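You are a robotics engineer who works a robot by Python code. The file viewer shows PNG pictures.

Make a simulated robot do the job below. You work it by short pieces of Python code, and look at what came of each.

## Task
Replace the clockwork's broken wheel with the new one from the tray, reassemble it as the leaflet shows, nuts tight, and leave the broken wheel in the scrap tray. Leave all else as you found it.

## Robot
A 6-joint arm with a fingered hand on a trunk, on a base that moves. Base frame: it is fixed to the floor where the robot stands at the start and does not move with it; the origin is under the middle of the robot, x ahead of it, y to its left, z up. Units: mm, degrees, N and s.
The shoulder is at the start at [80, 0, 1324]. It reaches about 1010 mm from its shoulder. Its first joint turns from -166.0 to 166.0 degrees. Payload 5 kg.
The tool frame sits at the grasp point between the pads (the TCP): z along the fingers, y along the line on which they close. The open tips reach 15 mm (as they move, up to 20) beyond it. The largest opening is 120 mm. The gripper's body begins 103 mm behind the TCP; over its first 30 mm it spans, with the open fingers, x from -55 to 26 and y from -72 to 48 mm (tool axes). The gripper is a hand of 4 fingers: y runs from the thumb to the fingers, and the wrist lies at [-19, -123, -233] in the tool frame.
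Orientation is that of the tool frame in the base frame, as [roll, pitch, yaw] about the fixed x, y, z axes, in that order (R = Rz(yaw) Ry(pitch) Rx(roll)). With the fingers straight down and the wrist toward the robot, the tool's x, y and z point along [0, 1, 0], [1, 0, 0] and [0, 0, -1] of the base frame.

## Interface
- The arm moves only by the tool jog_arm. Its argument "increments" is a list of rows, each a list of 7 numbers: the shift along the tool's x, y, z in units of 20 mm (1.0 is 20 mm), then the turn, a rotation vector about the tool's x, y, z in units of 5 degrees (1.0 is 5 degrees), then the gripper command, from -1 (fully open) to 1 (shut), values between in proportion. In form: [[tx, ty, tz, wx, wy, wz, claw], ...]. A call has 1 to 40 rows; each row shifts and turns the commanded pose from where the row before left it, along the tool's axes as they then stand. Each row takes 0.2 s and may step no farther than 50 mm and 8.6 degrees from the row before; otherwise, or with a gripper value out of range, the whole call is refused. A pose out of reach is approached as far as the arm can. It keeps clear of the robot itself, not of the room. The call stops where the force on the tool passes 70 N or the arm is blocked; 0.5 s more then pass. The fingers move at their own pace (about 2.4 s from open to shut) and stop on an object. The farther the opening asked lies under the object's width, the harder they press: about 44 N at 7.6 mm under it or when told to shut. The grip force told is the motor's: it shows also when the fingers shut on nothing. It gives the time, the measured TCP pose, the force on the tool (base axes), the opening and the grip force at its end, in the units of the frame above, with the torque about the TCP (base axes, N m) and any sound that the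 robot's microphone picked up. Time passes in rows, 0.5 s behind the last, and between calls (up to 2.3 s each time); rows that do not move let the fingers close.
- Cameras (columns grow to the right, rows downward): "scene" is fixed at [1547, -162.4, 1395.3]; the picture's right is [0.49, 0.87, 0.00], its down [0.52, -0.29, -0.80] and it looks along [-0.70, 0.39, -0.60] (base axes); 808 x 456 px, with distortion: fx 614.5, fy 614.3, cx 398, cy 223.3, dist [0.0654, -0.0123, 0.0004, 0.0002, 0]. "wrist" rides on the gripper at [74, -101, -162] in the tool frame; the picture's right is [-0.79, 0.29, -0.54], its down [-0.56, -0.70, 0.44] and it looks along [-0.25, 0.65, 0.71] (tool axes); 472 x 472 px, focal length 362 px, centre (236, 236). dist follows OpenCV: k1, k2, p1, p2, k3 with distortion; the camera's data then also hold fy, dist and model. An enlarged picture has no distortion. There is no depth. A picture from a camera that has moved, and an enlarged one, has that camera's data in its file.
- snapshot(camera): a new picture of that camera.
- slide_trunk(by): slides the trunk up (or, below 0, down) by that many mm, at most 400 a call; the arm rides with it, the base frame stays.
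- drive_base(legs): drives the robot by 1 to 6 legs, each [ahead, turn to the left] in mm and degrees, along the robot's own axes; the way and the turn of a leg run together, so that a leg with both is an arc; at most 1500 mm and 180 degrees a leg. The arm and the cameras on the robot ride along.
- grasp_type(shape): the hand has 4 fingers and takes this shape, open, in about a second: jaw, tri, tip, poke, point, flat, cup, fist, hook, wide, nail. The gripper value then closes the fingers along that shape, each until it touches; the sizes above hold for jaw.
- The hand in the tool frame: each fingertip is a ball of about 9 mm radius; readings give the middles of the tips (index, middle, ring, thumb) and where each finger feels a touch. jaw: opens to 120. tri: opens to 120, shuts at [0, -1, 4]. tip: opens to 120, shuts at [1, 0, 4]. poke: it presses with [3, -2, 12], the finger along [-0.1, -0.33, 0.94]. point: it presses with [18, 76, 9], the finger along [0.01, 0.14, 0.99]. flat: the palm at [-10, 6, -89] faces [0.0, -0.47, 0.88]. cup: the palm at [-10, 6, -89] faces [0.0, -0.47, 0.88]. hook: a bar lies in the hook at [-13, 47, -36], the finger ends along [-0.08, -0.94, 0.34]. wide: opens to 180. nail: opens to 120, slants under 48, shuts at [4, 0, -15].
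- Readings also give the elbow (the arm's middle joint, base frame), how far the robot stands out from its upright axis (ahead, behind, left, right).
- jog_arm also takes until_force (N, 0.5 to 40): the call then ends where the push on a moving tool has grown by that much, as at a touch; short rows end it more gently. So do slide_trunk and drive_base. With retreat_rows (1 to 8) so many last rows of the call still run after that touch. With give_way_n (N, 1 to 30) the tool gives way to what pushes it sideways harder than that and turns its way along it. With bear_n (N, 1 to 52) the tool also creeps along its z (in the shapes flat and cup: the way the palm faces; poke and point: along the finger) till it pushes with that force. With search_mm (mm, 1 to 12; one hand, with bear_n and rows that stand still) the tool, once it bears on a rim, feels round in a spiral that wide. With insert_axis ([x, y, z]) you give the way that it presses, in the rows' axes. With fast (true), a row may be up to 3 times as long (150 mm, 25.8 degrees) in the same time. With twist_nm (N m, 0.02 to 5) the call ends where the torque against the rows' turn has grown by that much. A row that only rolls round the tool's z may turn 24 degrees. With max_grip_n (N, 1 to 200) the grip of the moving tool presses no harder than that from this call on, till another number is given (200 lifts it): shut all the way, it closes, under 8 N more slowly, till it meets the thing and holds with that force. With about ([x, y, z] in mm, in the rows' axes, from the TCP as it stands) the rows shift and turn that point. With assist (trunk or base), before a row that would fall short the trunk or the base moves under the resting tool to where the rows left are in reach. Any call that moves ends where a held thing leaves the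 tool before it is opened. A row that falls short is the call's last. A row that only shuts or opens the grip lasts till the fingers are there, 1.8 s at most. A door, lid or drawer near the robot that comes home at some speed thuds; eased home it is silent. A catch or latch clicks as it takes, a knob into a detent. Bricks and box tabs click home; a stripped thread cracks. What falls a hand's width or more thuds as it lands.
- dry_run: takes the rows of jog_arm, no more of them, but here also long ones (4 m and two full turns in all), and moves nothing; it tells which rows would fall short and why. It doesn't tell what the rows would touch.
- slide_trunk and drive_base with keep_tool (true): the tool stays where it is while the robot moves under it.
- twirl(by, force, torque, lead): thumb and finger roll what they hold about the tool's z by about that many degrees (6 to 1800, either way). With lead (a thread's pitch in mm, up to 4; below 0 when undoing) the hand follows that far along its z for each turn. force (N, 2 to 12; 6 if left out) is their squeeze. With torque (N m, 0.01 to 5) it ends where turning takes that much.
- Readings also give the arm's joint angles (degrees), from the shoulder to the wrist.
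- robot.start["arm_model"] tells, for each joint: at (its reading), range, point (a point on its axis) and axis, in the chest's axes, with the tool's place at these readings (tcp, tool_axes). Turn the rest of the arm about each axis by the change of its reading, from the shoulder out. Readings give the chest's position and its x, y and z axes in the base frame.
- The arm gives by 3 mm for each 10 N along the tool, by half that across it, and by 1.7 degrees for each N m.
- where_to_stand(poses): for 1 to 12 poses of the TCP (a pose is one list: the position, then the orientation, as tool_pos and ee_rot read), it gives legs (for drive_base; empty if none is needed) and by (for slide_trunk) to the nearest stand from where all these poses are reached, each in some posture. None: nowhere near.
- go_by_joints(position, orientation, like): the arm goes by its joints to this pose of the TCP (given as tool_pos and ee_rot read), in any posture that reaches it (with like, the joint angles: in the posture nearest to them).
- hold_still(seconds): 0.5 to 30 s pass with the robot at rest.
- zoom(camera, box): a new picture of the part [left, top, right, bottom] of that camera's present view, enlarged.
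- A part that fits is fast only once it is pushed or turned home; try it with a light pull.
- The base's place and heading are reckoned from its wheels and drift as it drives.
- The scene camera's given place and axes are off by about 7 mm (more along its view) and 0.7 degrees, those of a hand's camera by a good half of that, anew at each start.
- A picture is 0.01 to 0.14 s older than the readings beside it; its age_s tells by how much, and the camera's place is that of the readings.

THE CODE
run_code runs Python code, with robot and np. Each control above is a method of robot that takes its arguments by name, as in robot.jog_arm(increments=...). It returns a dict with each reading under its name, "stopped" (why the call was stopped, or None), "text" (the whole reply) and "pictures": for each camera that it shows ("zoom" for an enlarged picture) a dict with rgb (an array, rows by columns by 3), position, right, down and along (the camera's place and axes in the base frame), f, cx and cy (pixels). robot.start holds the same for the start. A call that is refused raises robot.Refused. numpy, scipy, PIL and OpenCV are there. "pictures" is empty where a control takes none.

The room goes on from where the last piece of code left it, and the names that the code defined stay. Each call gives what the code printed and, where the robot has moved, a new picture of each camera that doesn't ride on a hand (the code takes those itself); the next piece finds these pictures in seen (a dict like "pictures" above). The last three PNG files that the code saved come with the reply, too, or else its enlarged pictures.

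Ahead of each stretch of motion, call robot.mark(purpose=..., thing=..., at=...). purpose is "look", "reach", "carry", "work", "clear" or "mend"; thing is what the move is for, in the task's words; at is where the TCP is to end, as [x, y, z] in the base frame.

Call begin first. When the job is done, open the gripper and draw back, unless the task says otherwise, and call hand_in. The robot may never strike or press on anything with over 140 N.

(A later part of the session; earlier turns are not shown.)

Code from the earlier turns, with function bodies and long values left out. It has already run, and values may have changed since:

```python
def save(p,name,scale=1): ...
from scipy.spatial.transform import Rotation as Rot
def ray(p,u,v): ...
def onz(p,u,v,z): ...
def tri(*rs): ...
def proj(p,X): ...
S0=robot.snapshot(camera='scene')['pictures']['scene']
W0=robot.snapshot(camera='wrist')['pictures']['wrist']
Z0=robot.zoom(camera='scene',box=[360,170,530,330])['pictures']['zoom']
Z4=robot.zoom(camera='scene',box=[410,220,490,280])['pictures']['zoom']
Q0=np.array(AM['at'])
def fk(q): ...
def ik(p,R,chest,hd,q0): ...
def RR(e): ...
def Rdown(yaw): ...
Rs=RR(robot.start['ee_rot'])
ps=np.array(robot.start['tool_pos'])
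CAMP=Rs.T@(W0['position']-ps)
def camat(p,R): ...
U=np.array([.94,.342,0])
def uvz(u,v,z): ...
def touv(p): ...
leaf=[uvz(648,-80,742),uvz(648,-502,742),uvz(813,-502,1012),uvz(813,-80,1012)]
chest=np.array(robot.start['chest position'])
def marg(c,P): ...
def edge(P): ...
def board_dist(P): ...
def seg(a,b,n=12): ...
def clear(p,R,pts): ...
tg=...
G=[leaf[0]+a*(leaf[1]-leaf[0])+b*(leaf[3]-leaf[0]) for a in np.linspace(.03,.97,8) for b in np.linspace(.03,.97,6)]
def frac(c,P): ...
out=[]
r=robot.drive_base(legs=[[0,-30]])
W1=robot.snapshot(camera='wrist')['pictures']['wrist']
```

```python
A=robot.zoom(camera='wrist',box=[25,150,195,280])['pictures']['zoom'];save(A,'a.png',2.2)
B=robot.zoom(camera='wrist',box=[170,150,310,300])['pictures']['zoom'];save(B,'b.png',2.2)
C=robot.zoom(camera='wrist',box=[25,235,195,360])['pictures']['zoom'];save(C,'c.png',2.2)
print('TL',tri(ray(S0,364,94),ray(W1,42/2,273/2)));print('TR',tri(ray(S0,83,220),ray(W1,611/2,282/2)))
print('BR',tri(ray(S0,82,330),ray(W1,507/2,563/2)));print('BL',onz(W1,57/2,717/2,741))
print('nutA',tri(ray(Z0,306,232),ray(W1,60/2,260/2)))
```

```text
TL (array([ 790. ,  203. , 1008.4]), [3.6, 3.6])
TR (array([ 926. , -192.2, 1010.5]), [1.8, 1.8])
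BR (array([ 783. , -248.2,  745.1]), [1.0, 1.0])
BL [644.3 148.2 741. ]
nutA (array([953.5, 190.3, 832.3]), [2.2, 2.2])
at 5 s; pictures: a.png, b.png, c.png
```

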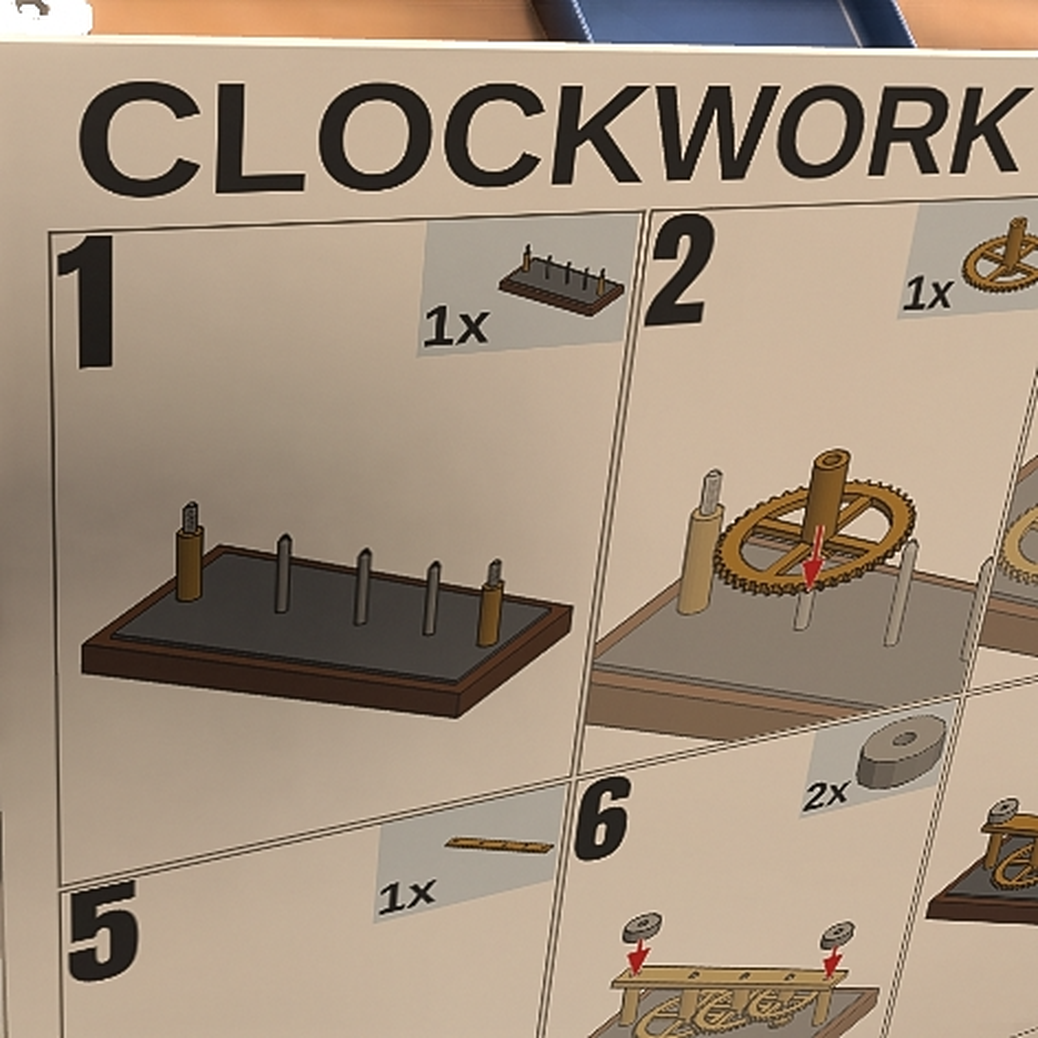

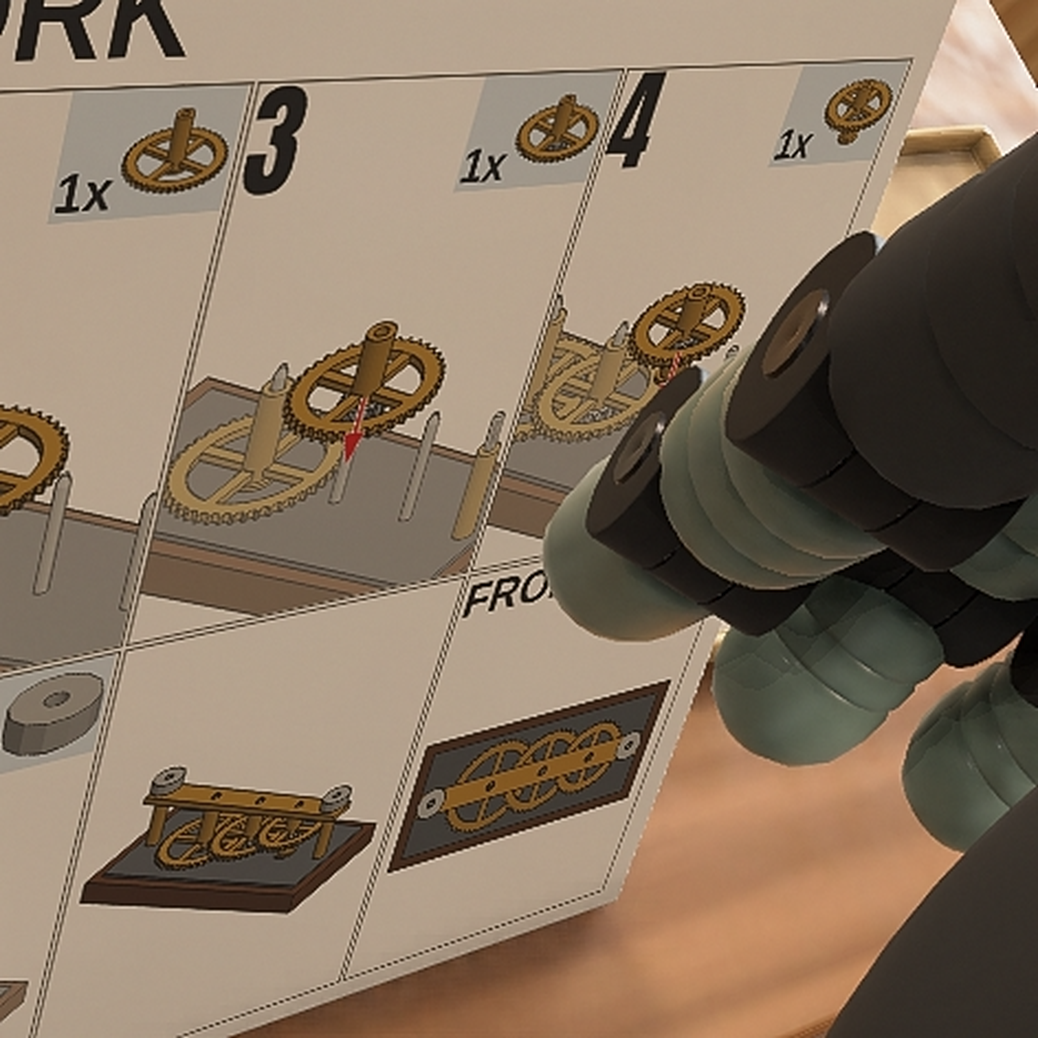

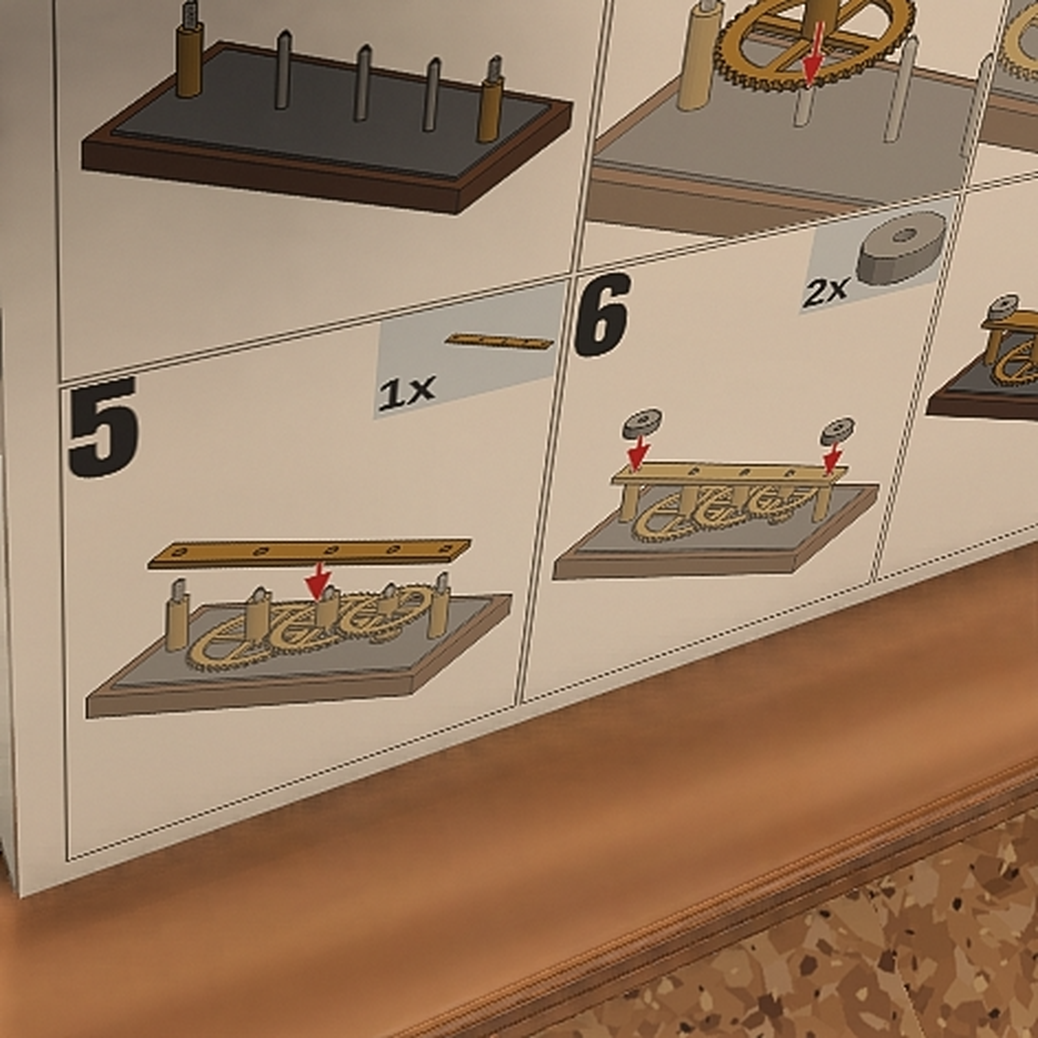

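```python
print('tray far corner',touv(onz(B,990/2.2,131/2.2,757)),'tray near',touv(onz(B,706/2.2,668/2.2,757)))
print('desk far right corner',touv(onz(W1,588/2,250/2,740)))
print('desk front',touv(onz(W1,0,840/2,740)),touv(onz(W1,570/2,592/2,740)))
for n,P in dict(TL=[790,203,1008],TR=[926,-192,1010],BR=[783,-248,745],BL=[644,148,741]).items(): print(n,touv(np.array(P)))
D=robot.zoom(camera='wrist',box=[0,110,90,200])['pictures']['zoom'];save(D,'d.png',2)
E=robot.zoom(camera='wrist',box=[250,270,472,472])['pictures']['zoom'];save(E,'e.png',1.5)
ZA=robot.zoom(camera='scene',box=[385,225,465,270])['pictures']['zoom'];save(ZA,'za.png',1.5)
```

```text
tray far corner [ 902.4 -870.7  757. ] tray near [ 712.3 -572.8  757. ]
desk far right corner [1076.8 -949.   740. ]
desk front [597.6 -35.2 740. ] [ 597.9 -573.2  740. ]
TL [ 812.   -79.4 1008. ]
TR [ 804.8 -497.2 1010. ]
BR [ 651.2 -500.9  745. ]
BL [656.  -81.1 741. ]
at 5 s; pictures: d.png, e.png, za.png
```

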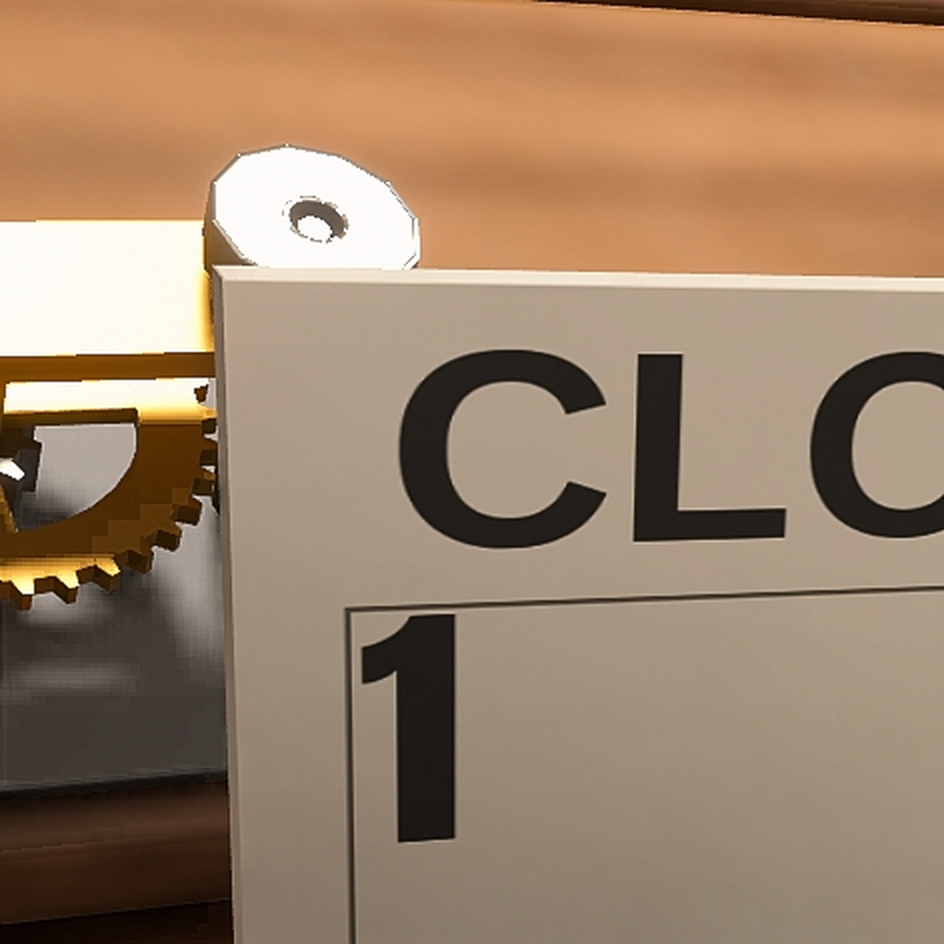

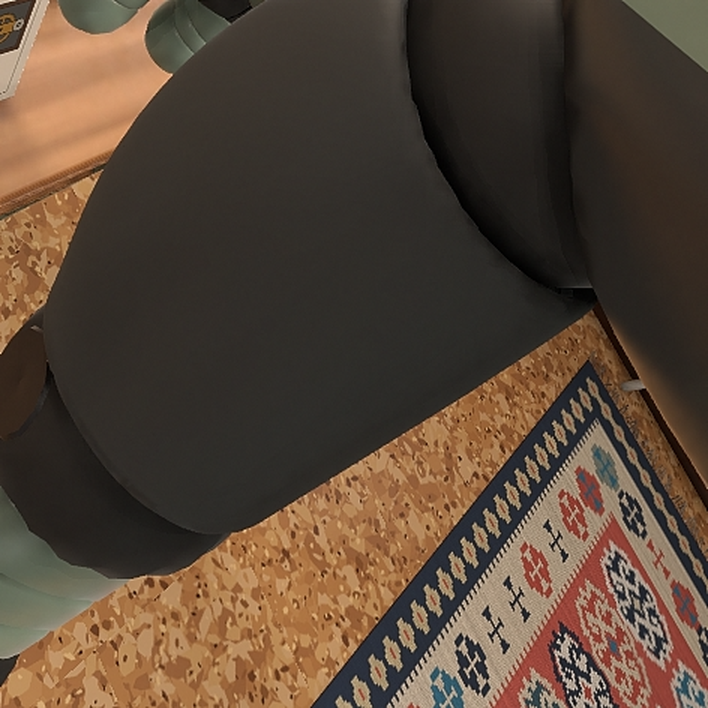

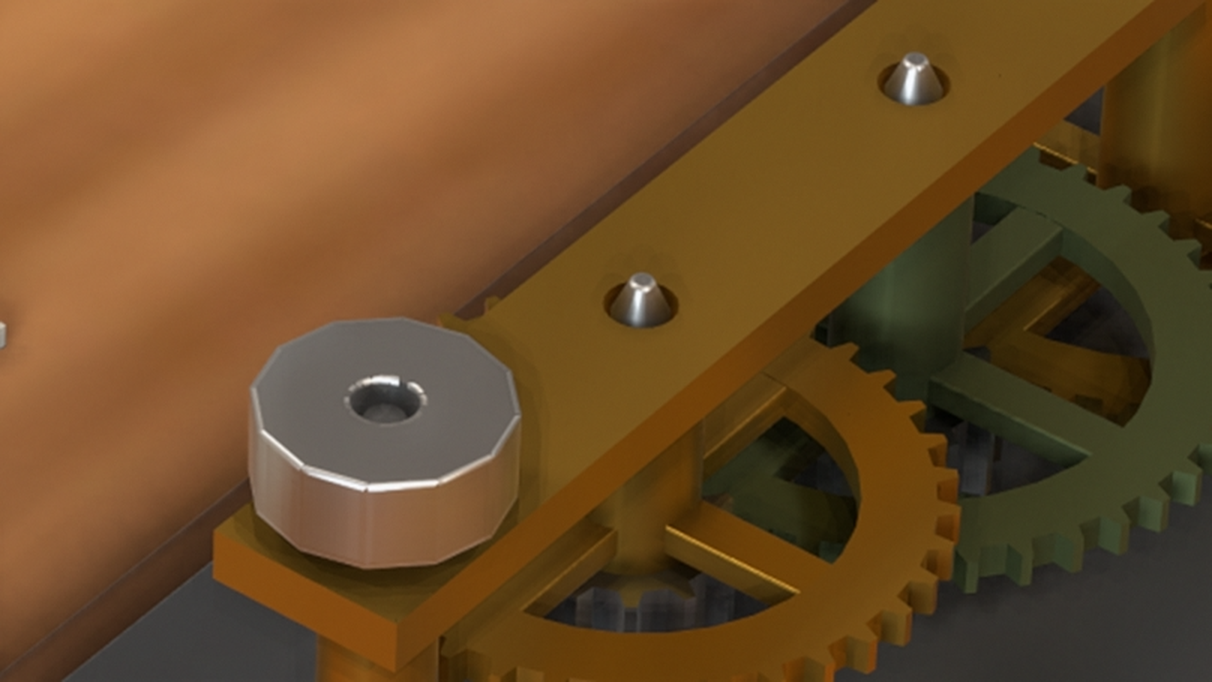

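```python
leaf=[uvz(655,-80,742),uvz(651,-501,742),uvz(807,-499,1010),uvz(812,-79,1010)]
for n,(a,b) in dict(doorR=(709,244),doorR2=(724,251),grey=(748,317),grey2=(808,347),doorL=(516,148),frame=(494,161),leg2=(476,161),leg2b=(453,152),wall=(411,174),leg1=(400,190),white=(240,150),white2=(205,131),chair=(104,195),chair2=(10,190)).items():
    print(n,touv(onz(S0,a,b,0)))
print('table2 leg',touv(onz(W0,190,87,0)),'desk foot',touv(onz(W0,68,416,0)))
for n,(a,b,z) in dict(b1=(317,351,765),b2=(376,392,765),b3=(243,410,765),t2=(508,314,740)).items(): print(n,touv(onz(S0,a,b,z)))
print(tri(ray(S0,317,351),ray(W1,222/2,262/2)),tri(ray(S0,376,393),ray(W1,228/2,233/2)))
for P in ([uvz(960,-147,826)],[uvz(1004,-390,800)],[uvz(1004,-700,800)]):
    r=robot.where_to_stand(poses=[list(P[0])+[180,0,20]]);print(r['text'])
```

```text
doorR [1103.  1381.2    0. ]
doorR2 [1155.8 1374.3    0. ]
grey [1317.9 1085.2    0. ]
grey2 [1483.6 1068.7    0. ]
doorL [ 206.  1535.2    0. ]
frame [ 194. 1374.    0.]
leg2 [ 133.8 1322.7    0. ]
leg2b [   9.5 1320.6    0. ]
wall [ -15.3 1053.3    0. ]
leg1 [ 29.5 928.4   0. ]
white [-731.7  706.2    0. ]
white2 [-1000.4   711.      0. ]
chair [-846.2  126.1    0. ]
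chair2 [-1157.2   -95.1     0. ]
table2 leg [2172.9 -160.8    0. ] desk foot [597.  83.   0.]
b1 [ 949.8 -325.   765. ]
b2 [1055.1 -323.2  765. ]
b3 [ 949.8 -447.2  765. ]
t2 [1095.1  -75.8  740. ]
(array([1030.7,   36.3,  788.7]), [24.8, 24.8]) (array([1102.6,   52. ,  765.9]), [4.0, 4.0])
legs: [[0.0, 56.3], [270.4, 0.0], [0.0, -41.3]]
by: -300.0
legs: [[0.0, 33.7], [270.4, 0.0], [0.0, -33.7]]
by: -400.0
legs: [[0.0, -8.1], [530.3, 0.0], [0.0, 8.1]]
by: -400.0
at 5 s; pictures: scene
```

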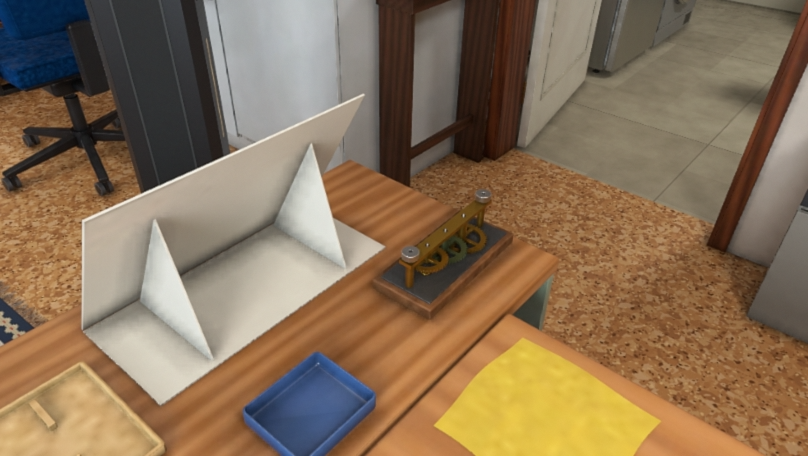

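```python
def stand_of(r):
    if r.get('legs') is None: return None
    x,y,h=0.3,1.3,-29.5
    for a,t in r['legs']:
        x+=a*np.cos(np.radians(h+t/2));y+=a*np.sin(np.radians(h+t/2));h+=t
    return np.r_[touv(np.array([x,y,0]))[:2],h-20]
res=[]
for u in (1120,1160,1190,1220):
    for v in (-600,-500,-400,-300,-200,-100):
        s=stand_of(robot.where_to_stand(poses=[list(uvz(u,v,850))+[180,0,110]]))
        print(u,v,s)
```

```text
1120 -600 [ 285.  -446.7  -49.5]
1120 -500 [ 285.  -446.7  -34.5]
1120 -400 [ 285.  -446.7  -34.5]
1120 -300 [ 252.5 -178.5  -49.5]
1120 -200 [831.1 415.3 -49.5]
1120 -100 [619.7 431.5 -49.5]
1160 -600 [ 285.  -446.7  -49.5]
1160 -500 [ 285.  -446.7  -34.5]
1160 -400 None
1160 -300 None
1160 -200 [831.1 415.3 -49.5]
1160 -100 [725.6 423.1 -49.5]
1190 -600 None
1190 -500 None
1190 -400 None
1190 -300 None
1190 -200 [937.1 406.5 -49.5]
1190 -100 [725.6 423.1 -49.5]
1220 -600 None
1220 -500 None
1220 -400 None
1220 -300 None
1220 -200 [937.1 406.5 -49.5]
1220 -100 [831.1 415.3 -49.5]
at 5 s; pictures: scene
```

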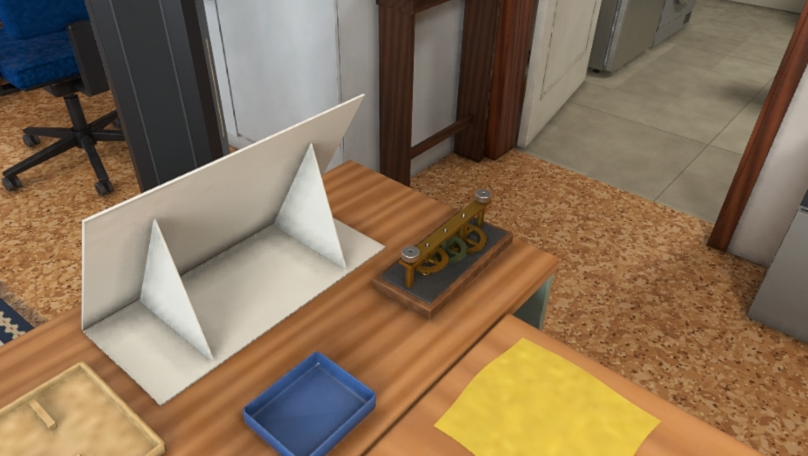

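```python
def Rh(yaw,tx=0,ty=0): # yaw relative to desk depth axis; tilts about tool x,y
    return Rdown(20+yaw)@Rot.from_euler('xy',[tx,ty],degrees=True).as_matrix()
tg=dict(nutA=uvz(962,-147,826),nutB=uvz(958,46,826),w1=uvz(961,-108,805),w2=uvz(960,-62,805),scrap=uvz(1000,-386,800),peg=uvz(860,-602,800),new=uvz(860,-805,790),bridge=uvz(960,-50,815))
QG=[0,50,0,40,0,-50,0]
for vs in (-50,-110,-170):
    print('stand v',vs)
    for n,p in tg.items():
        best=[]
        for dz in (-80,0,60,120,180):
            ch=uvz(278,vs,1323+dz)
            opts=[(y,0,0) for y in (-120,-105,-90,-75,-60)] if n in('nutA','w1','w2') else [(y,0,0) for y in (-75,-60,-45)] if n=='nutB' else \
                 [(y,t,0) for y in (-90,-60,-30) for t in (0,15,28)] if n=='scrap' else [(0,t,s) for t in(0,15) for s in (-30,-20,20,30)] if n=='bridge' else [(y,t,0) for y in (-90,-60,-30,0,30) for t in (0,-15)]
            for o in opts:
                R=Rh(*o);q,e,pts=ik(p,R,ch,0+20,QG)
                if e<1 and q[3]>28: best.append((round(clear(p,R,pts)),dz,o,int(q[3]),int(q[5])))
        best.sort(reverse=True);print('  ',n,best[:5])
```

```text
stand v -50
   nutA [(56, 180, (-90, 0, 0), 36, -77), (50, 120, (-105, 0, 0), 40, -92), (38, 60, (-120, 0, 0), 42, -105), (34, 180, (-75, 0, 0), 50, -73), (32, 120, (-90, 0, 0), 54, -88)]
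   nutB [(128, 180, (-75, 0, 0), 34, -78), (128, 120, (-75, 0, 0), 53, -90), (128, 60, (-75, 0, 0), 65, -99), (128, 0, (-75, 0, 0), 73, -106), (126, 180, (-45, 0, 0), 58, -68)]
   w1 [(65, 120, (-105, 0, 0), 31, -89), (51, 60, (-120, 0, 0), 34, -102), (46, 180, (-75, 0, 0), 42, -71), (46, 120, (-90, 0, 0), 48, -87), (38, 60, (-105, 0, 0), 50, -101)]
   w2 [(80, 60, (-120, 0, 0), 31, -102), (79, 180, (-75, 0, 0), 40, -73), (78, 120, (-90, 0, 0), 46, -89), (69, 60, (-105, 0, 0), 48, -102), (67, 120, (-75, 0, 0), 57, -83)]
   scrap [(34, 60, (-60, 15, 0), 30, -62), (30, 60, (-30, 15, 0), 30, -58), (15, 0, (-90, 15, 0), 37, -80), (11, 120, (-60, 0, 0), 34, -47), (7, -80, (-60, 28, 0), 33, -86)]
   peg [(11, 0, (0, -15, 0), 36, -62), (11, -80, (0, -15, 0), 53, -72), (-1, -80, (0, 0, 0), 46, -77), (-10, 60, (-30, 0, 0), 40, -50), (-10, 0, (-30, 0, 0), 54, -61)]
   new []
   bridge [(87, 180, (0, 15, -30), 46, -62), (77, 120, (0, 15, -30), 61, -72), (70, 180, (0, 0, -30), 61, -51), (69, 120, (0, 0, -30), 74, -59), (69, 60, (0, 15, -30), 72, -81)]
stand v -110
   nutA [(55, 180, (-90, 0, 0), 32, -79), (48, 120, (-105, 0, 0), 37, -94), (35, 60, (-120, 0, 0), 39, -107), (31, 180, (-75, 0, 0), 48, -76), (27, 120, (-90, 0, 0), 52, -91)]
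   nutB [(128, 120, (-75, 0, 0), 43, -89), (127, 60, (-75, 0, 0), 57, -99), (126, 180, (-45, 0, 0), 51, -69), (126, 180, (-60, 0, 0), 38, -74), (126, 120, (-60, 0, 0), 56, -85)]
   w1 [(51, 60, (-120, 0, 0), 28, -102), (42, 180, (-75, 0, 0), 38, -73), (39, 120, (-90, 0, 0), 44, -89), (30, 60, (-105, 0, 0), 46, -102), (26, 120, (-75, 0, 0), 56, -84)]
   w2 [(75, 180, (-75, 0, 0), 32, -73), (71, 120, (-90, 0, 0), 39, -89), (60, 60, (-105, 0, 0), 41, -103), (58, 120, (-75, 0, 0), 53, -85), (55, 180, (-60, 0, 0), 47, -69)]
   scrap [(33, 60, (-90, 15, 0), 35, -76), (24, 0, (-60, 28, 0), 35, -81), (17, 0, (-90, 28, 0), 39, -87), (15, 60, (-60, 15, 0), 45, -70), (12, 60, (-30, 15, 0), 46, -66)]
   peg [(85, -80, (30, -15, 0), 31, -87), (62, -80, (30, 0, 0), 38, -90), (11, 60, (0, -15, 0), 45, -59), (11, 0, (0, -15, 0), 59, -67), (11, -80, (0, -15, 0), 70, -76)]
   new [(62, -80, (-60, -15, 0), 42, -40)]
   bridge [(82, 180, (0, 15, -30), 39, -63), (67, 120, (0, 15, -30), 56, -74), (65, 180, (0, 0, -30), 56, -54), (62, 120, (0, 0, -30), 70, -63), (60, 60, (0, 0, -30), 81, -71)]
stand v -170
   nutA [(55, 120, (-105, 0, 0), 30, -94), (43, 60, (-120, 0, 0), 33, -106), (32, 180, (-75, 0, 0), 43, -78), (27, 120, (-90, 0, 0), 47, -93), (17, 60, (-105, 0, 0), 49, -106)]
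   nutB [(124, 120, (-60, 0, 0), 45, -84), (123, 180, (-45, 0, 0), 40, -68), (119, 60, (-75, 0, 0), 46, -98), (111, 60, (-60, 0, 0), 58, -93), (109, 120, (-45, 0, 0), 57, -79)]
   w1 [(43, 180, (-75, 0, 0), 28, -73), (39, 120, (-90, 0, 0), 36, -89), (29, 60, (-105, 0, 0), 39, -102), (21, 120, (-75, 0, 0), 51, -86), (19, 180, (-60, 0, 0), 45, -69)]
   w2 [(62, 60, (-105, 0, 0), 29, -100), (52, 180, (-60, 0, 0), 39, -70), (52, 120, (-75, 0, 0), 45, -86), (45, 60, (-90, 0, 0), 47, -100), (44, 0, (-120, 0, 0), 30, -111)]
   scrap [(42, 60, (-60, 28, 0), 33, -75), (35, 120, (-60, 15, 0), 38, -63), (35, 60, (-90, 28, 0), 37, -81), (29, 120, (-30, 15, 0), 40, -58), (23, 180, (-60, 0, 0), 28, -46)]
   peg [(85, 0, (30, -15, 0), 42, -84), (85, -80, (30, -15, 0), 57, -93), (62, 60, (30, 0, 0), 31, -76), (62, 0, (30, 0, 0), 48, -86), (62, -80, (30, 0, 0), 60, -97)]
   new [(138, 0, (-30, -15, 0), 32, -38), (136, -80, (-30, 0, 0), 32, -57), (126, -80, (-30, -15, 0), 52, -52), (86, -80, (-60, 0, 0), 45, -60), (71, 0, (-60, -15, 0), 47, -36)]
   bridge [(61, 120, (0, 15, -30), 49, -75), (60, 180, (0, 0, -30), 49, -56), (56, 180, (0, 15, -20), 42, -62), (56, 120, (0, 0, -30), 65, -65), (52, 60, (0, 0, -30), 76, -73)]
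at 5 s; pictures: none, as the robot has not moved
```

```python
P1=robot.zoom(camera='scene',box=[300,0,560,210])['pictures']['zoom'];save(P1,'p1.png',1.7)
P2=robot.zoom(camera='scene',box=[40,0,400,210])['pictures']['zoom'];save(P2,'p2.png',1.5)
print(P1['rgb'].shape,P2['rgb'].shape)
```

```text
(455, 808, 3) (455, 808, 3)
at 5 s; pictures: p1.png, p2.png
```

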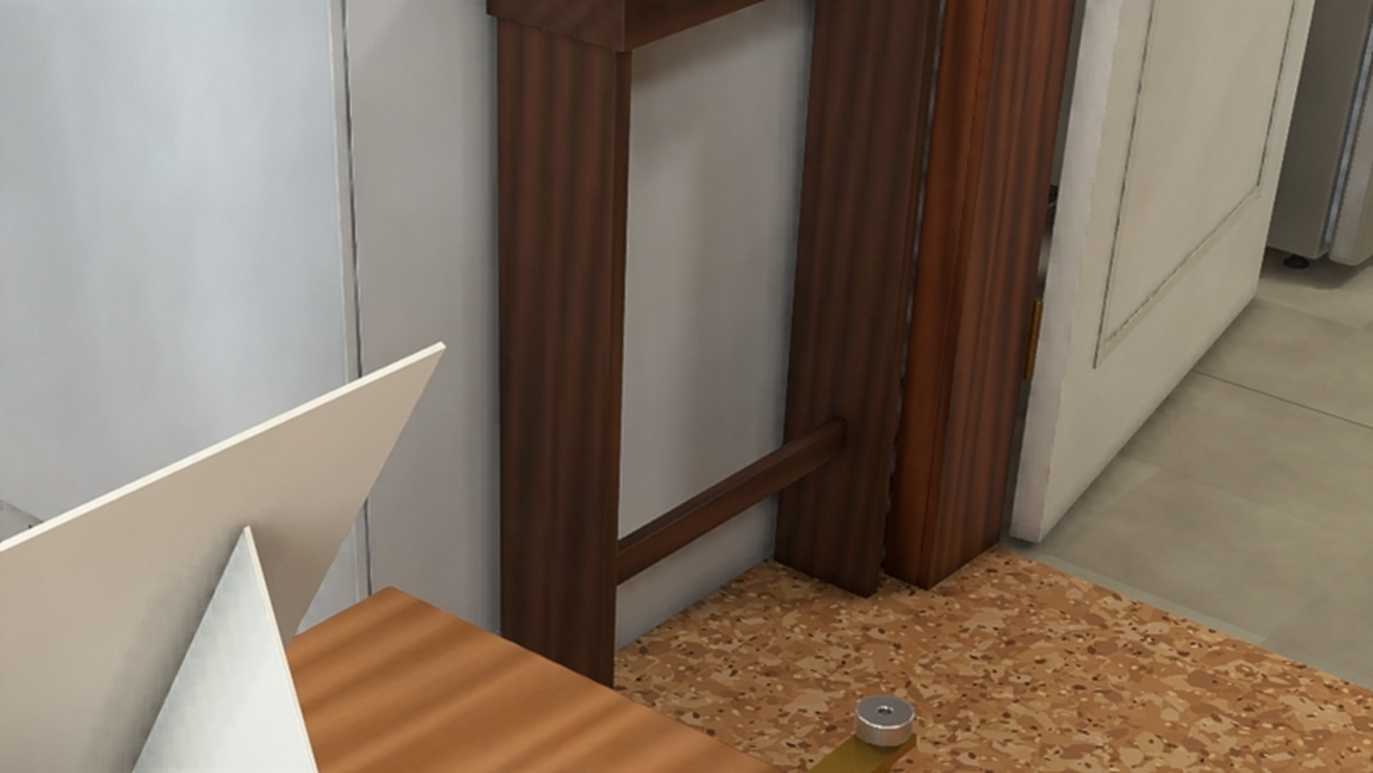

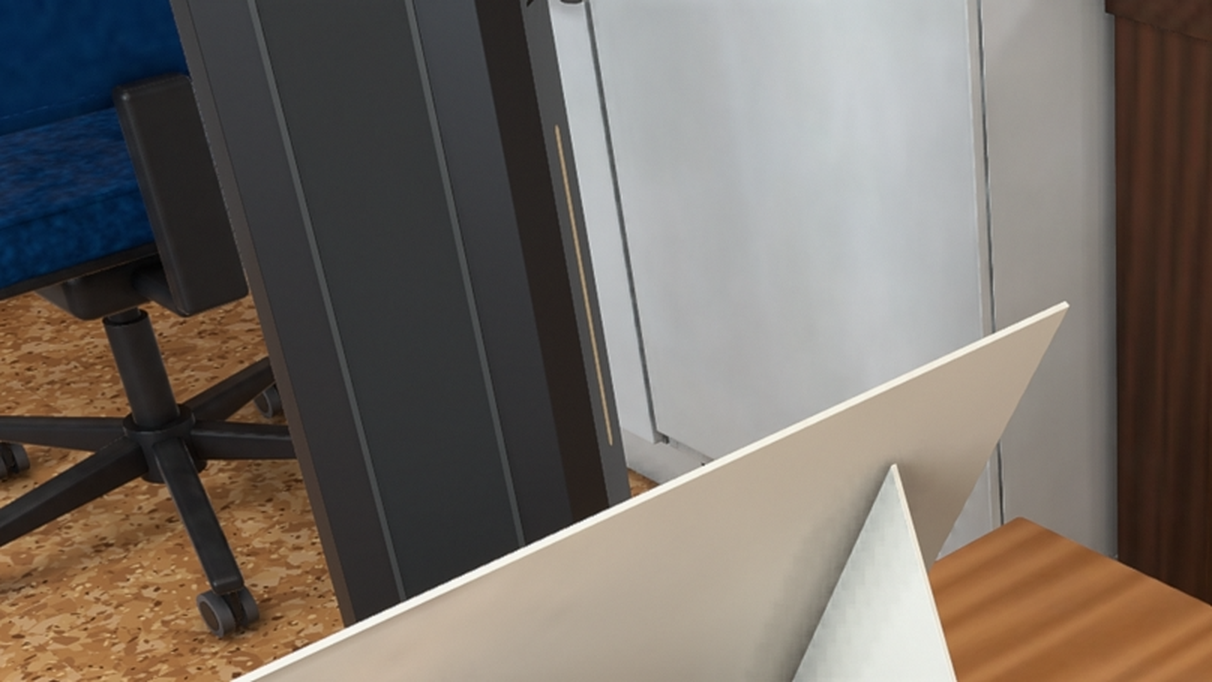

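```python
f2=touv(onz(P1,870/1.7,597/1.7,0));b2=touv(onz(P1,774/1.7,560/1.7,0));w=touv(onz(P1,617/1.7,648/1.7,0));print(f2,b2,w)
def onu(p,a,b,u):
    o,d=ray(p,a,b);return touv(o+d*(u-o@U)/(d@U))
print('leg1 front',onu(P1,613/1.7,680/1.7,f2[0]),onu(P1,620/1.7,52/1.7,f2[0]),'leg1 back',onu(P1,500/1.7,630/1.7,b2[0]),'cab corner',onu(P1,370/1.7,590/1.7,w[0]))
tg2=dict(nutA=uvz(962,-147,826),nutB=uvz(958,46,826),w1=uvz(961,-108,805),bridge=uvz(960,-50,815),scrap=uvz(1000,-386,795),park=uvz(800,20,760),park2=uvz(1040,-230,780))
for us,vs,hd,dz in [(900,470,-90,60),(800,470,-75,60),(960,450,-90,0),(700,470,-60,60)]:
    ch=uvz(us,vs,1323+dz);print(us,vs,hd,dz)
    for n,p in tg2.items():
        s=''
        for yaw in range(-195,16,15):
            R=Rh(yaw);q,e,pts=ik(p,R,ch,20+hd,[0,30,0,70,0,-70,0])
            if e<1: s+=f' {yaw}:{clear(p,R,pts):.0f}(e{q[3]:.0f},w{q[5]:.0f})'
        print('  ',n,s)
```

```text
[ 151.1 1322.4    0. ] [  12.7 1318.7    0. ] [  -4.3 1040.     0. ]
leg1 front [151.1 843.5 118.7] [151.1 841.3 760.7] leg1 back [ 12.7 824.3 132.2] cab corner [ -4.3 656.4 249.8]
900 470 -90 60
   nutA  -180:102(e76,w-111) -165:99(e84,w-104) -150:96(e90,w-96) -135:93(e96,w-89) -120:91(e100,w-81) -105:90(e102,w-76) -90:78(e103,w-73) -75:56(e102,w-73) -60:32(e99,w-77) -45:13(e94,w-82) -30:2(e88,w-89) -15:-3(e81,w-96) 0:-2(e73,w-102) 15:5(e65,w-107)
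   nutB  -150:143(e120,w-107) -135:139(e123,w-97) -120:136(e127,w-86) -105:132(e129,w-77) -90:130(e129,w-72) -75:128(e129,w-72) -60:126(e127,w-78) -45:126(e124,w-87) -30:110(e120,w-96) -15:87(e115,w-104) 0:62(e111,w-112)
   w1  -180:112(e81,w-111) -165:108(e88,w-104) -150:105(e95,w-96) -135:103(e100,w-88) -120:101(e104,w-80) -105:99(e106,w-73) -90:88(e107,w-70) -75:66(e105,w-71) -60:41(e103,w-75) -45:14(e98,w-81) -30:-9(e93,w-88) -15:-17(e87,w-95) 0:-16(e80,w-102) 15:-9(e72,w-108)
   bridge  -165:108(e100,w-109) -150:104(e105,w-101) -135:101(e110,w-92) -120:99(e113,w-83) -105:97(e116,w-76) -90:95(e116,w-72) -75:93(e115,w-73) -60:75(e113,w-77) -45:53(e109,w-84) -30:28(e104,w-92) -15:4(e99,w-100) 0:-10(e93,w-107) 15:-4(e87,w-114)
   scrap  -105:140(e12,w-37) -90:113(e22,w-37)
   park  -195:63(e99,w-109) -180:62(e104,w-100) -165:60(e108,w-90) -150:57(e112,w-80) -135:54(e114,w-70) -120:50(e115,w-63) -105:46(e115,w-61) -90:43(e114,w-66) -75:39(e111,w-73) -60:37(e107,w-82) -45:35(e103,w-91) -30:35(e98,w-99) -15:35(e93,w-107) 0:29(e88,w-113)
   park2  -165:190(e42,w-89) -150:187(e56,w-85) -135:184(e65,w-78) -120:182(e72,w-71) -105:167(e76,w-65) -90:142(e78,w-61) -75:113(e77,w-60) -60:88(e74,w-62) -45:67(e69,w-66) -30:54(e61,w-72) -15:49(e50,w-77) 0:52(e32,w-79)
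800 470 -75 60
   nutA  -180:102(e67,w-112) -165:99(e75,w-106) -150:96(e83,w-99) -135:93(e90,w-92) -120:91(e95,w-84) -105:90(e98,w-78) -90:78(e100,w-73) -75:56(e100,w-72) -60:32(e98,w-74) -45:13(e94,w-78) -30:0(e88,w-84) -15:-6(e81,w-91) 0:-5(e73,w-97) 15:3(e65,w-103)
   nutB  -150:143(e113,w-113) -135:139(e117,w-104) -120:136(e121,w-94) -105:132(e124,w-84) -90:130(e126,w-76) -75:128(e127,w-73) -60:126(e126,w-74) -45:126(e124,w-80) -30:110(e120,w-88) -15:87(e116,w-97) 0:62(e111,w-105) 15:40(e106,w-113)
   w1  -180:112(e73,w-113) -165:108(e81,w-107) -150:105(e88,w-100) -135:103(e94,w-92) -120:101(e98,w-84) -105:99(e102,w-76) -90:88(e104,w-71) -75:66(e103,w-70) -60:41(e102,w-72) -45:14(e98,w-77) -30:-9(e93,w-83) -15:-17(e87,w-90) 0:-19(e80,w-97) 15:-13(e72,w-103)
   bridge  -165:108(e92,w-113) -150:104(e99,w-105) -135:101(e104,w-97) -120:99(e108,w-88) -105:97(e112,w-80) -90:95(e113,w-74) -75:93(e113,w-72) -60:75(e112,w-74) -45:53(e109,w-79) -30:28(e105,w-86) -15:4(e99,w-94) 0:-10(e93,w-101) 15:-7(e87,w-108)
   scrap 
   park  -195:63(e96,w-115) -180:62(e101,w-107) -165:60(e106,w-98) -150:57(e110,w-88) -135:54(e113,w-78) -120:50(e116,w-68) -105:46(e116,w-62) -90:43(e116,w-62) -75:39(e114,w-67) -60:37(e111,w-75) -45:35(e108,w-84) -30:35(e103,w-93) -15:35(e98,w-102) 0:29(e93,w-109) 15:14(e89,w-115)
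   park2  -150:187(e39,w-83) -135:184(e53,w-78) -120:171(e62,w-72) -105:152(e68,w-66) -90:129(e71,w-60) -75:102(e72,w-58) -60:76(e70,w-58) -45:54(e65,w-62) -30:39(e57,w-66) -15:35(e45,w-71) 0:47(e23,w-71)
960 450 -90 0
   nutA  -165:99(e99,w-110) -150:96(e104,w-102) -135:93(e109,w-95) -120:91(e113,w-89) -105:90(e114,w-84) -90:78(e114,w-83) -75:56(e112,w-85) -60:32(e109,w-89) -45:13(e104,w-95) -30:2(e97,w-101) -15:-4(e91,w-107) 0:-2(e84,w-114)
   nutB  -150:143(e133,w-109) -135:139(e137,w-99) -120:136(e139,w-90) -105:132(e140,w-83) -90:130(e140,w-82) -75:128(e139,w-86) -60:126(e136,w-94) -45:126(e132,w-102) -30:110(e128,w-111)
   w1  -165:108(e103,w-109) -150:105(e109,w-101) -135:103(e113,w-94) -120:101(e116,w-87) -105:99(e118,w-82) -90:88(e118,w-81) -75:66(e116,w-83) -60:41(e113,w-87) -45:14(e108,w-94) -30:-9(e102,w-101) -15:-17(e96,w-108) 0:-16(e90,w-114)
   bridge  -165:108(e114,w-114) -150:104(e119,w-105) -135:101(e123,w-97) -120:99(e126,w-89) -105:97(e127,w-84) -90:95(e127,w-83) -75:93(e126,w-85) -60:75(e122,w-91) -45:53(e118,w-98) -30:28(e113,w-105) -15:4(e108,w-112)
   scrap  -150:146(e12,w-66) -135:144(e41,w-68) -120:142(e50,w-64) -105:132(e55,w-60) -90:109(e55,w-58) -75:86(e51,w-58) -60:58(e43,w-59) -45:36(e25,w-59)
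   park  -195:63(e111,w-111) -180:62(e115,w-102) -165:60(e119,w-92) -150:57(e122,w-83) -135:54(e124,w-75) -120:50(e124,w-72) -105:46(e123,w-74) -90:43(e121,w-80) -75:39(e118,w-88) -60:37(e113,w-96) -45:35(e108,w-104) -30:35(e103,w-112)
   park2  -195:197(e47,w-109) -180:194(e59,w-106) -165:190(e69,w-101) -150:187(e78,w-94) -135:184(e84,w-87) -120:182(e89,w-80) -105:177(e92,w-75) -90:149(e93,w-72) -75:121(e92,w-72) -60:95(e88,w-75) -45:73(e83,w-79) -30:58(e76,w-85) -15:51(e67,w-91) 0:52(e57,w-96) 15:61(e44,w-100)
700 470 -60 60
   nutA  -195:106(e36,w-110) -180:102(e50,w-110) -165:99(e62,w-106) -150:96(e71,w-100) -135:93(e79,w-93) -120:91(e86,w-86) -105:90(e90,w-79) -90:78(e93,w-73) -75:56(e94,w-70) -60:32(e93,w-71) -45:13(e89,w-74) -30:-2(e84,w-79) -15:-9(e77,w-85) 0:-8(e69,w-91) 15:1(e59,w-96)
   nutB  -135:139(e108,w-108) -120:136(e113,w-99) -105:132(e117,w-90) -90:130(e120,w-82) -75:128(e121,w-76) -60:126(e121,w-74) -45:126(e120,w-76) -30:110(e117,w-82) -15:87(e113,w-90) 0:62(e108,w-98) 15:40(e103,w-106)
   w1  -195:115(e48,w-114) -180:112(e58,w-112) -165:108(e68,w-107) -150:105(e76,w-101) -135:103(e84,w-94) -120:101(e90,w-86) -105:99(e94,w-78) -90:88(e97,w-72) -75:66(e98,w-69) -60:41(e97,w-69) -45:14(e94,w-72) -30:-9(e89,w-78) -15:-20(e83,w-84) 0:-23(e76,w-91) 15:-19(e67,w-97)
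   bridge  -165:108(e81,w-114) -150:104(e88,w-107) -135:101(e94,w-100) -120:99(e100,w-91) -105:97(e104,w-83) -90:95(e107,w-76) -75:93(e108,w-72) -60:75(e107,w-72) -45:53(e105,w-75) -30:28(e101,w-81) -15:4(e96,w-88) 0:-10(e90,w-95) 15:-10(e83,w-102)
   scrap 
   park  -180:62(e95,w-113) -165:60(e100,w-105) -150:57(e105,w-96) -135:54(e109,w-86) -120:50(e112,w-76) -105:46(e114,w-67) -90:43(e115,w-62) -75:39(e114,w-63) -60:37(e112,w-68) -45:35(e109,w-77) -30:35(e105,w-86) -15:35(e100,w-94) 0:29(e95,w-102) 15:13(e90,w-110)
   park2  -135:179(e24,w-71) -120:157(e44,w-69) -105:138(e54,w-64) -90:115(e59,w-58) -75:90(e61,w-54) -60:64(e60,w-54) -45:41(e55,w-55) -30:27(e47,w-59) -15:30(e30,w-61)
at 5 s; pictures: none, as the robot has not moved
```

```python
for n,(a,b) in dict(rugcorner=(870,730),rug2=(700,940),knob=(897,740),edge=(940,830),br=(940,940),bm=(520,940),bl=(0,940),m=(860,690)).items(): print(n,touv(onz(W1,a/2,b/2,0)),touv(onz(W1,a/2,b/2,500)))
print('scene rug',touv(onz(S0,32,328,0)),touv(onz(S0,0,297,0)))
for n,(a,b) in dict(c1=(520,203),c2=(618,303),c3=(455,80)).items(): print(n,touv(onz(W1,a/2,b/2,0)))
E=robot.zoom(camera='wrist',box=[410,330,472,420])['pictures']['zoom'];save(E,'e.png',1.5)
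# green wheel size
print(onz(Z4,806/1.5,320/1.5,785),onz(Z4,554/1.5,100/1.5,826))
```

```text
rugcorner [ -130.  -2273.7     0. ] [  139.3 -1401.4   500. ]
rug2 [ -162.9 -1222.7     0. ] [ 119.  -752.4  500. ]
knob [ -212.1 -2389.4     0. ] [   88.6 -1472.8   500. ]
edge [ -482.  -2345.8     0. ] [  -78.  -1445.9   500. ]
br [ -642.  -2050.6     0. ] [ -176.8 -1263.6   500. ]
bm [  79.3 -804.2    0. ] [ 268.6 -494.   500. ]
bl [508.2 -63.    0. ] [533.4 -36.3 500. ]
m [  -23.8 -2341.4     0. ] [  204.9 -1443.2   500. ]
scene rug [-325.3 -384.1    0. ] [-540.  -386.6    0. ]
c1 [ 1926.9 -1954.3     0. ]
c2 [ 1497.1 -2199.3     0. ]
c3 [ 2501.5 -1962.1     0. ]
[941.  305.4 785. ] [925.9 271.3 826. ]
at 5 s; pictures: e.png
```

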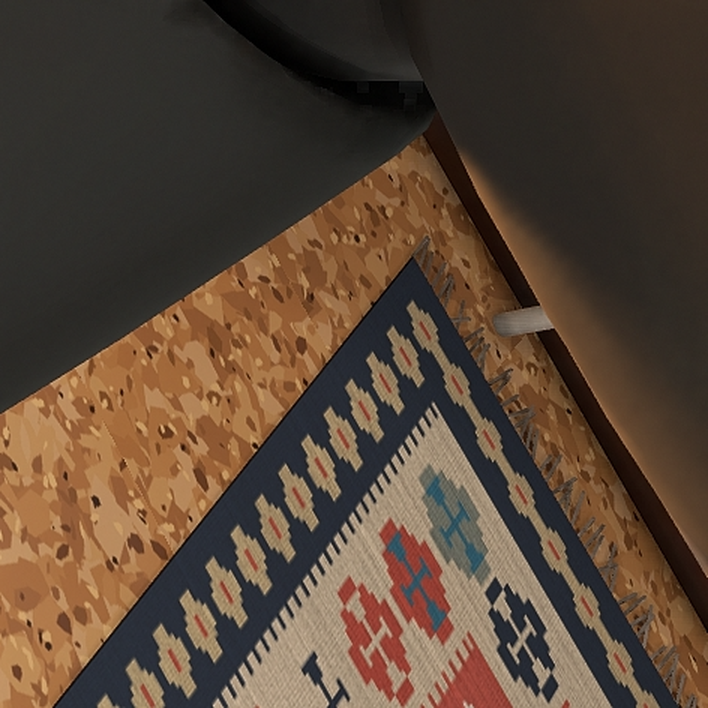

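```python
robot.mark(purpose='reach',thing='new wheel',at=list(uvz(570,-875,1145)))
r=robot.drive_base(legs=[[135,0],[337,-40.5]]);print(r['text'])
print(touv(np.array(r['tool_pos'])),touv(np.array(r['chest position'])))
W2=robot.snapshot(camera='wrist')['pictures']['wrist'];save(W2,'w2.png',2)
```

```text
time: 8.7
tool_pos: [831.4, -630.8, 1144.8]
ee_rot: [-179.9, 0.0, 20.1]
wrist_force: [-0.2, 0.9, 1.2]
ft_torque: [0.04, 0.02, -0.05]
width: 119.8
finger_force: 0.0
shape: jaw
fingertips: [[7.5, 67.3, 4.6], [-14.7, 68.9, 5.0], [-35.4, 68.7, 0.6], [-0.3, -70.6, 2.2]]
joint angles: [-52.7, 24.5, 0.0, 118.9, -31.9, -115.0, 31.6]
elbow: [547.6, -453.5, 1127.5]
trunk travel left (down, up): [-762.0, 78.0]
robot x, y, heading: [330.0, -313.2, -69.8]
stands out: [561.0, 296.0, 458.0, 338.0]
chest position: [326.6, -317.9, 1482.6]
chest axes: [[0.3419, -0.9397, -0.0007], [0.9397, 0.3419, 0.0], [0.0002, -0.0006, 1.0]]
[ 565.8 -877.3 1144.8] [ 198.3 -410.5 1482.6]
at 9 s; pictures: scene, w2.png
```

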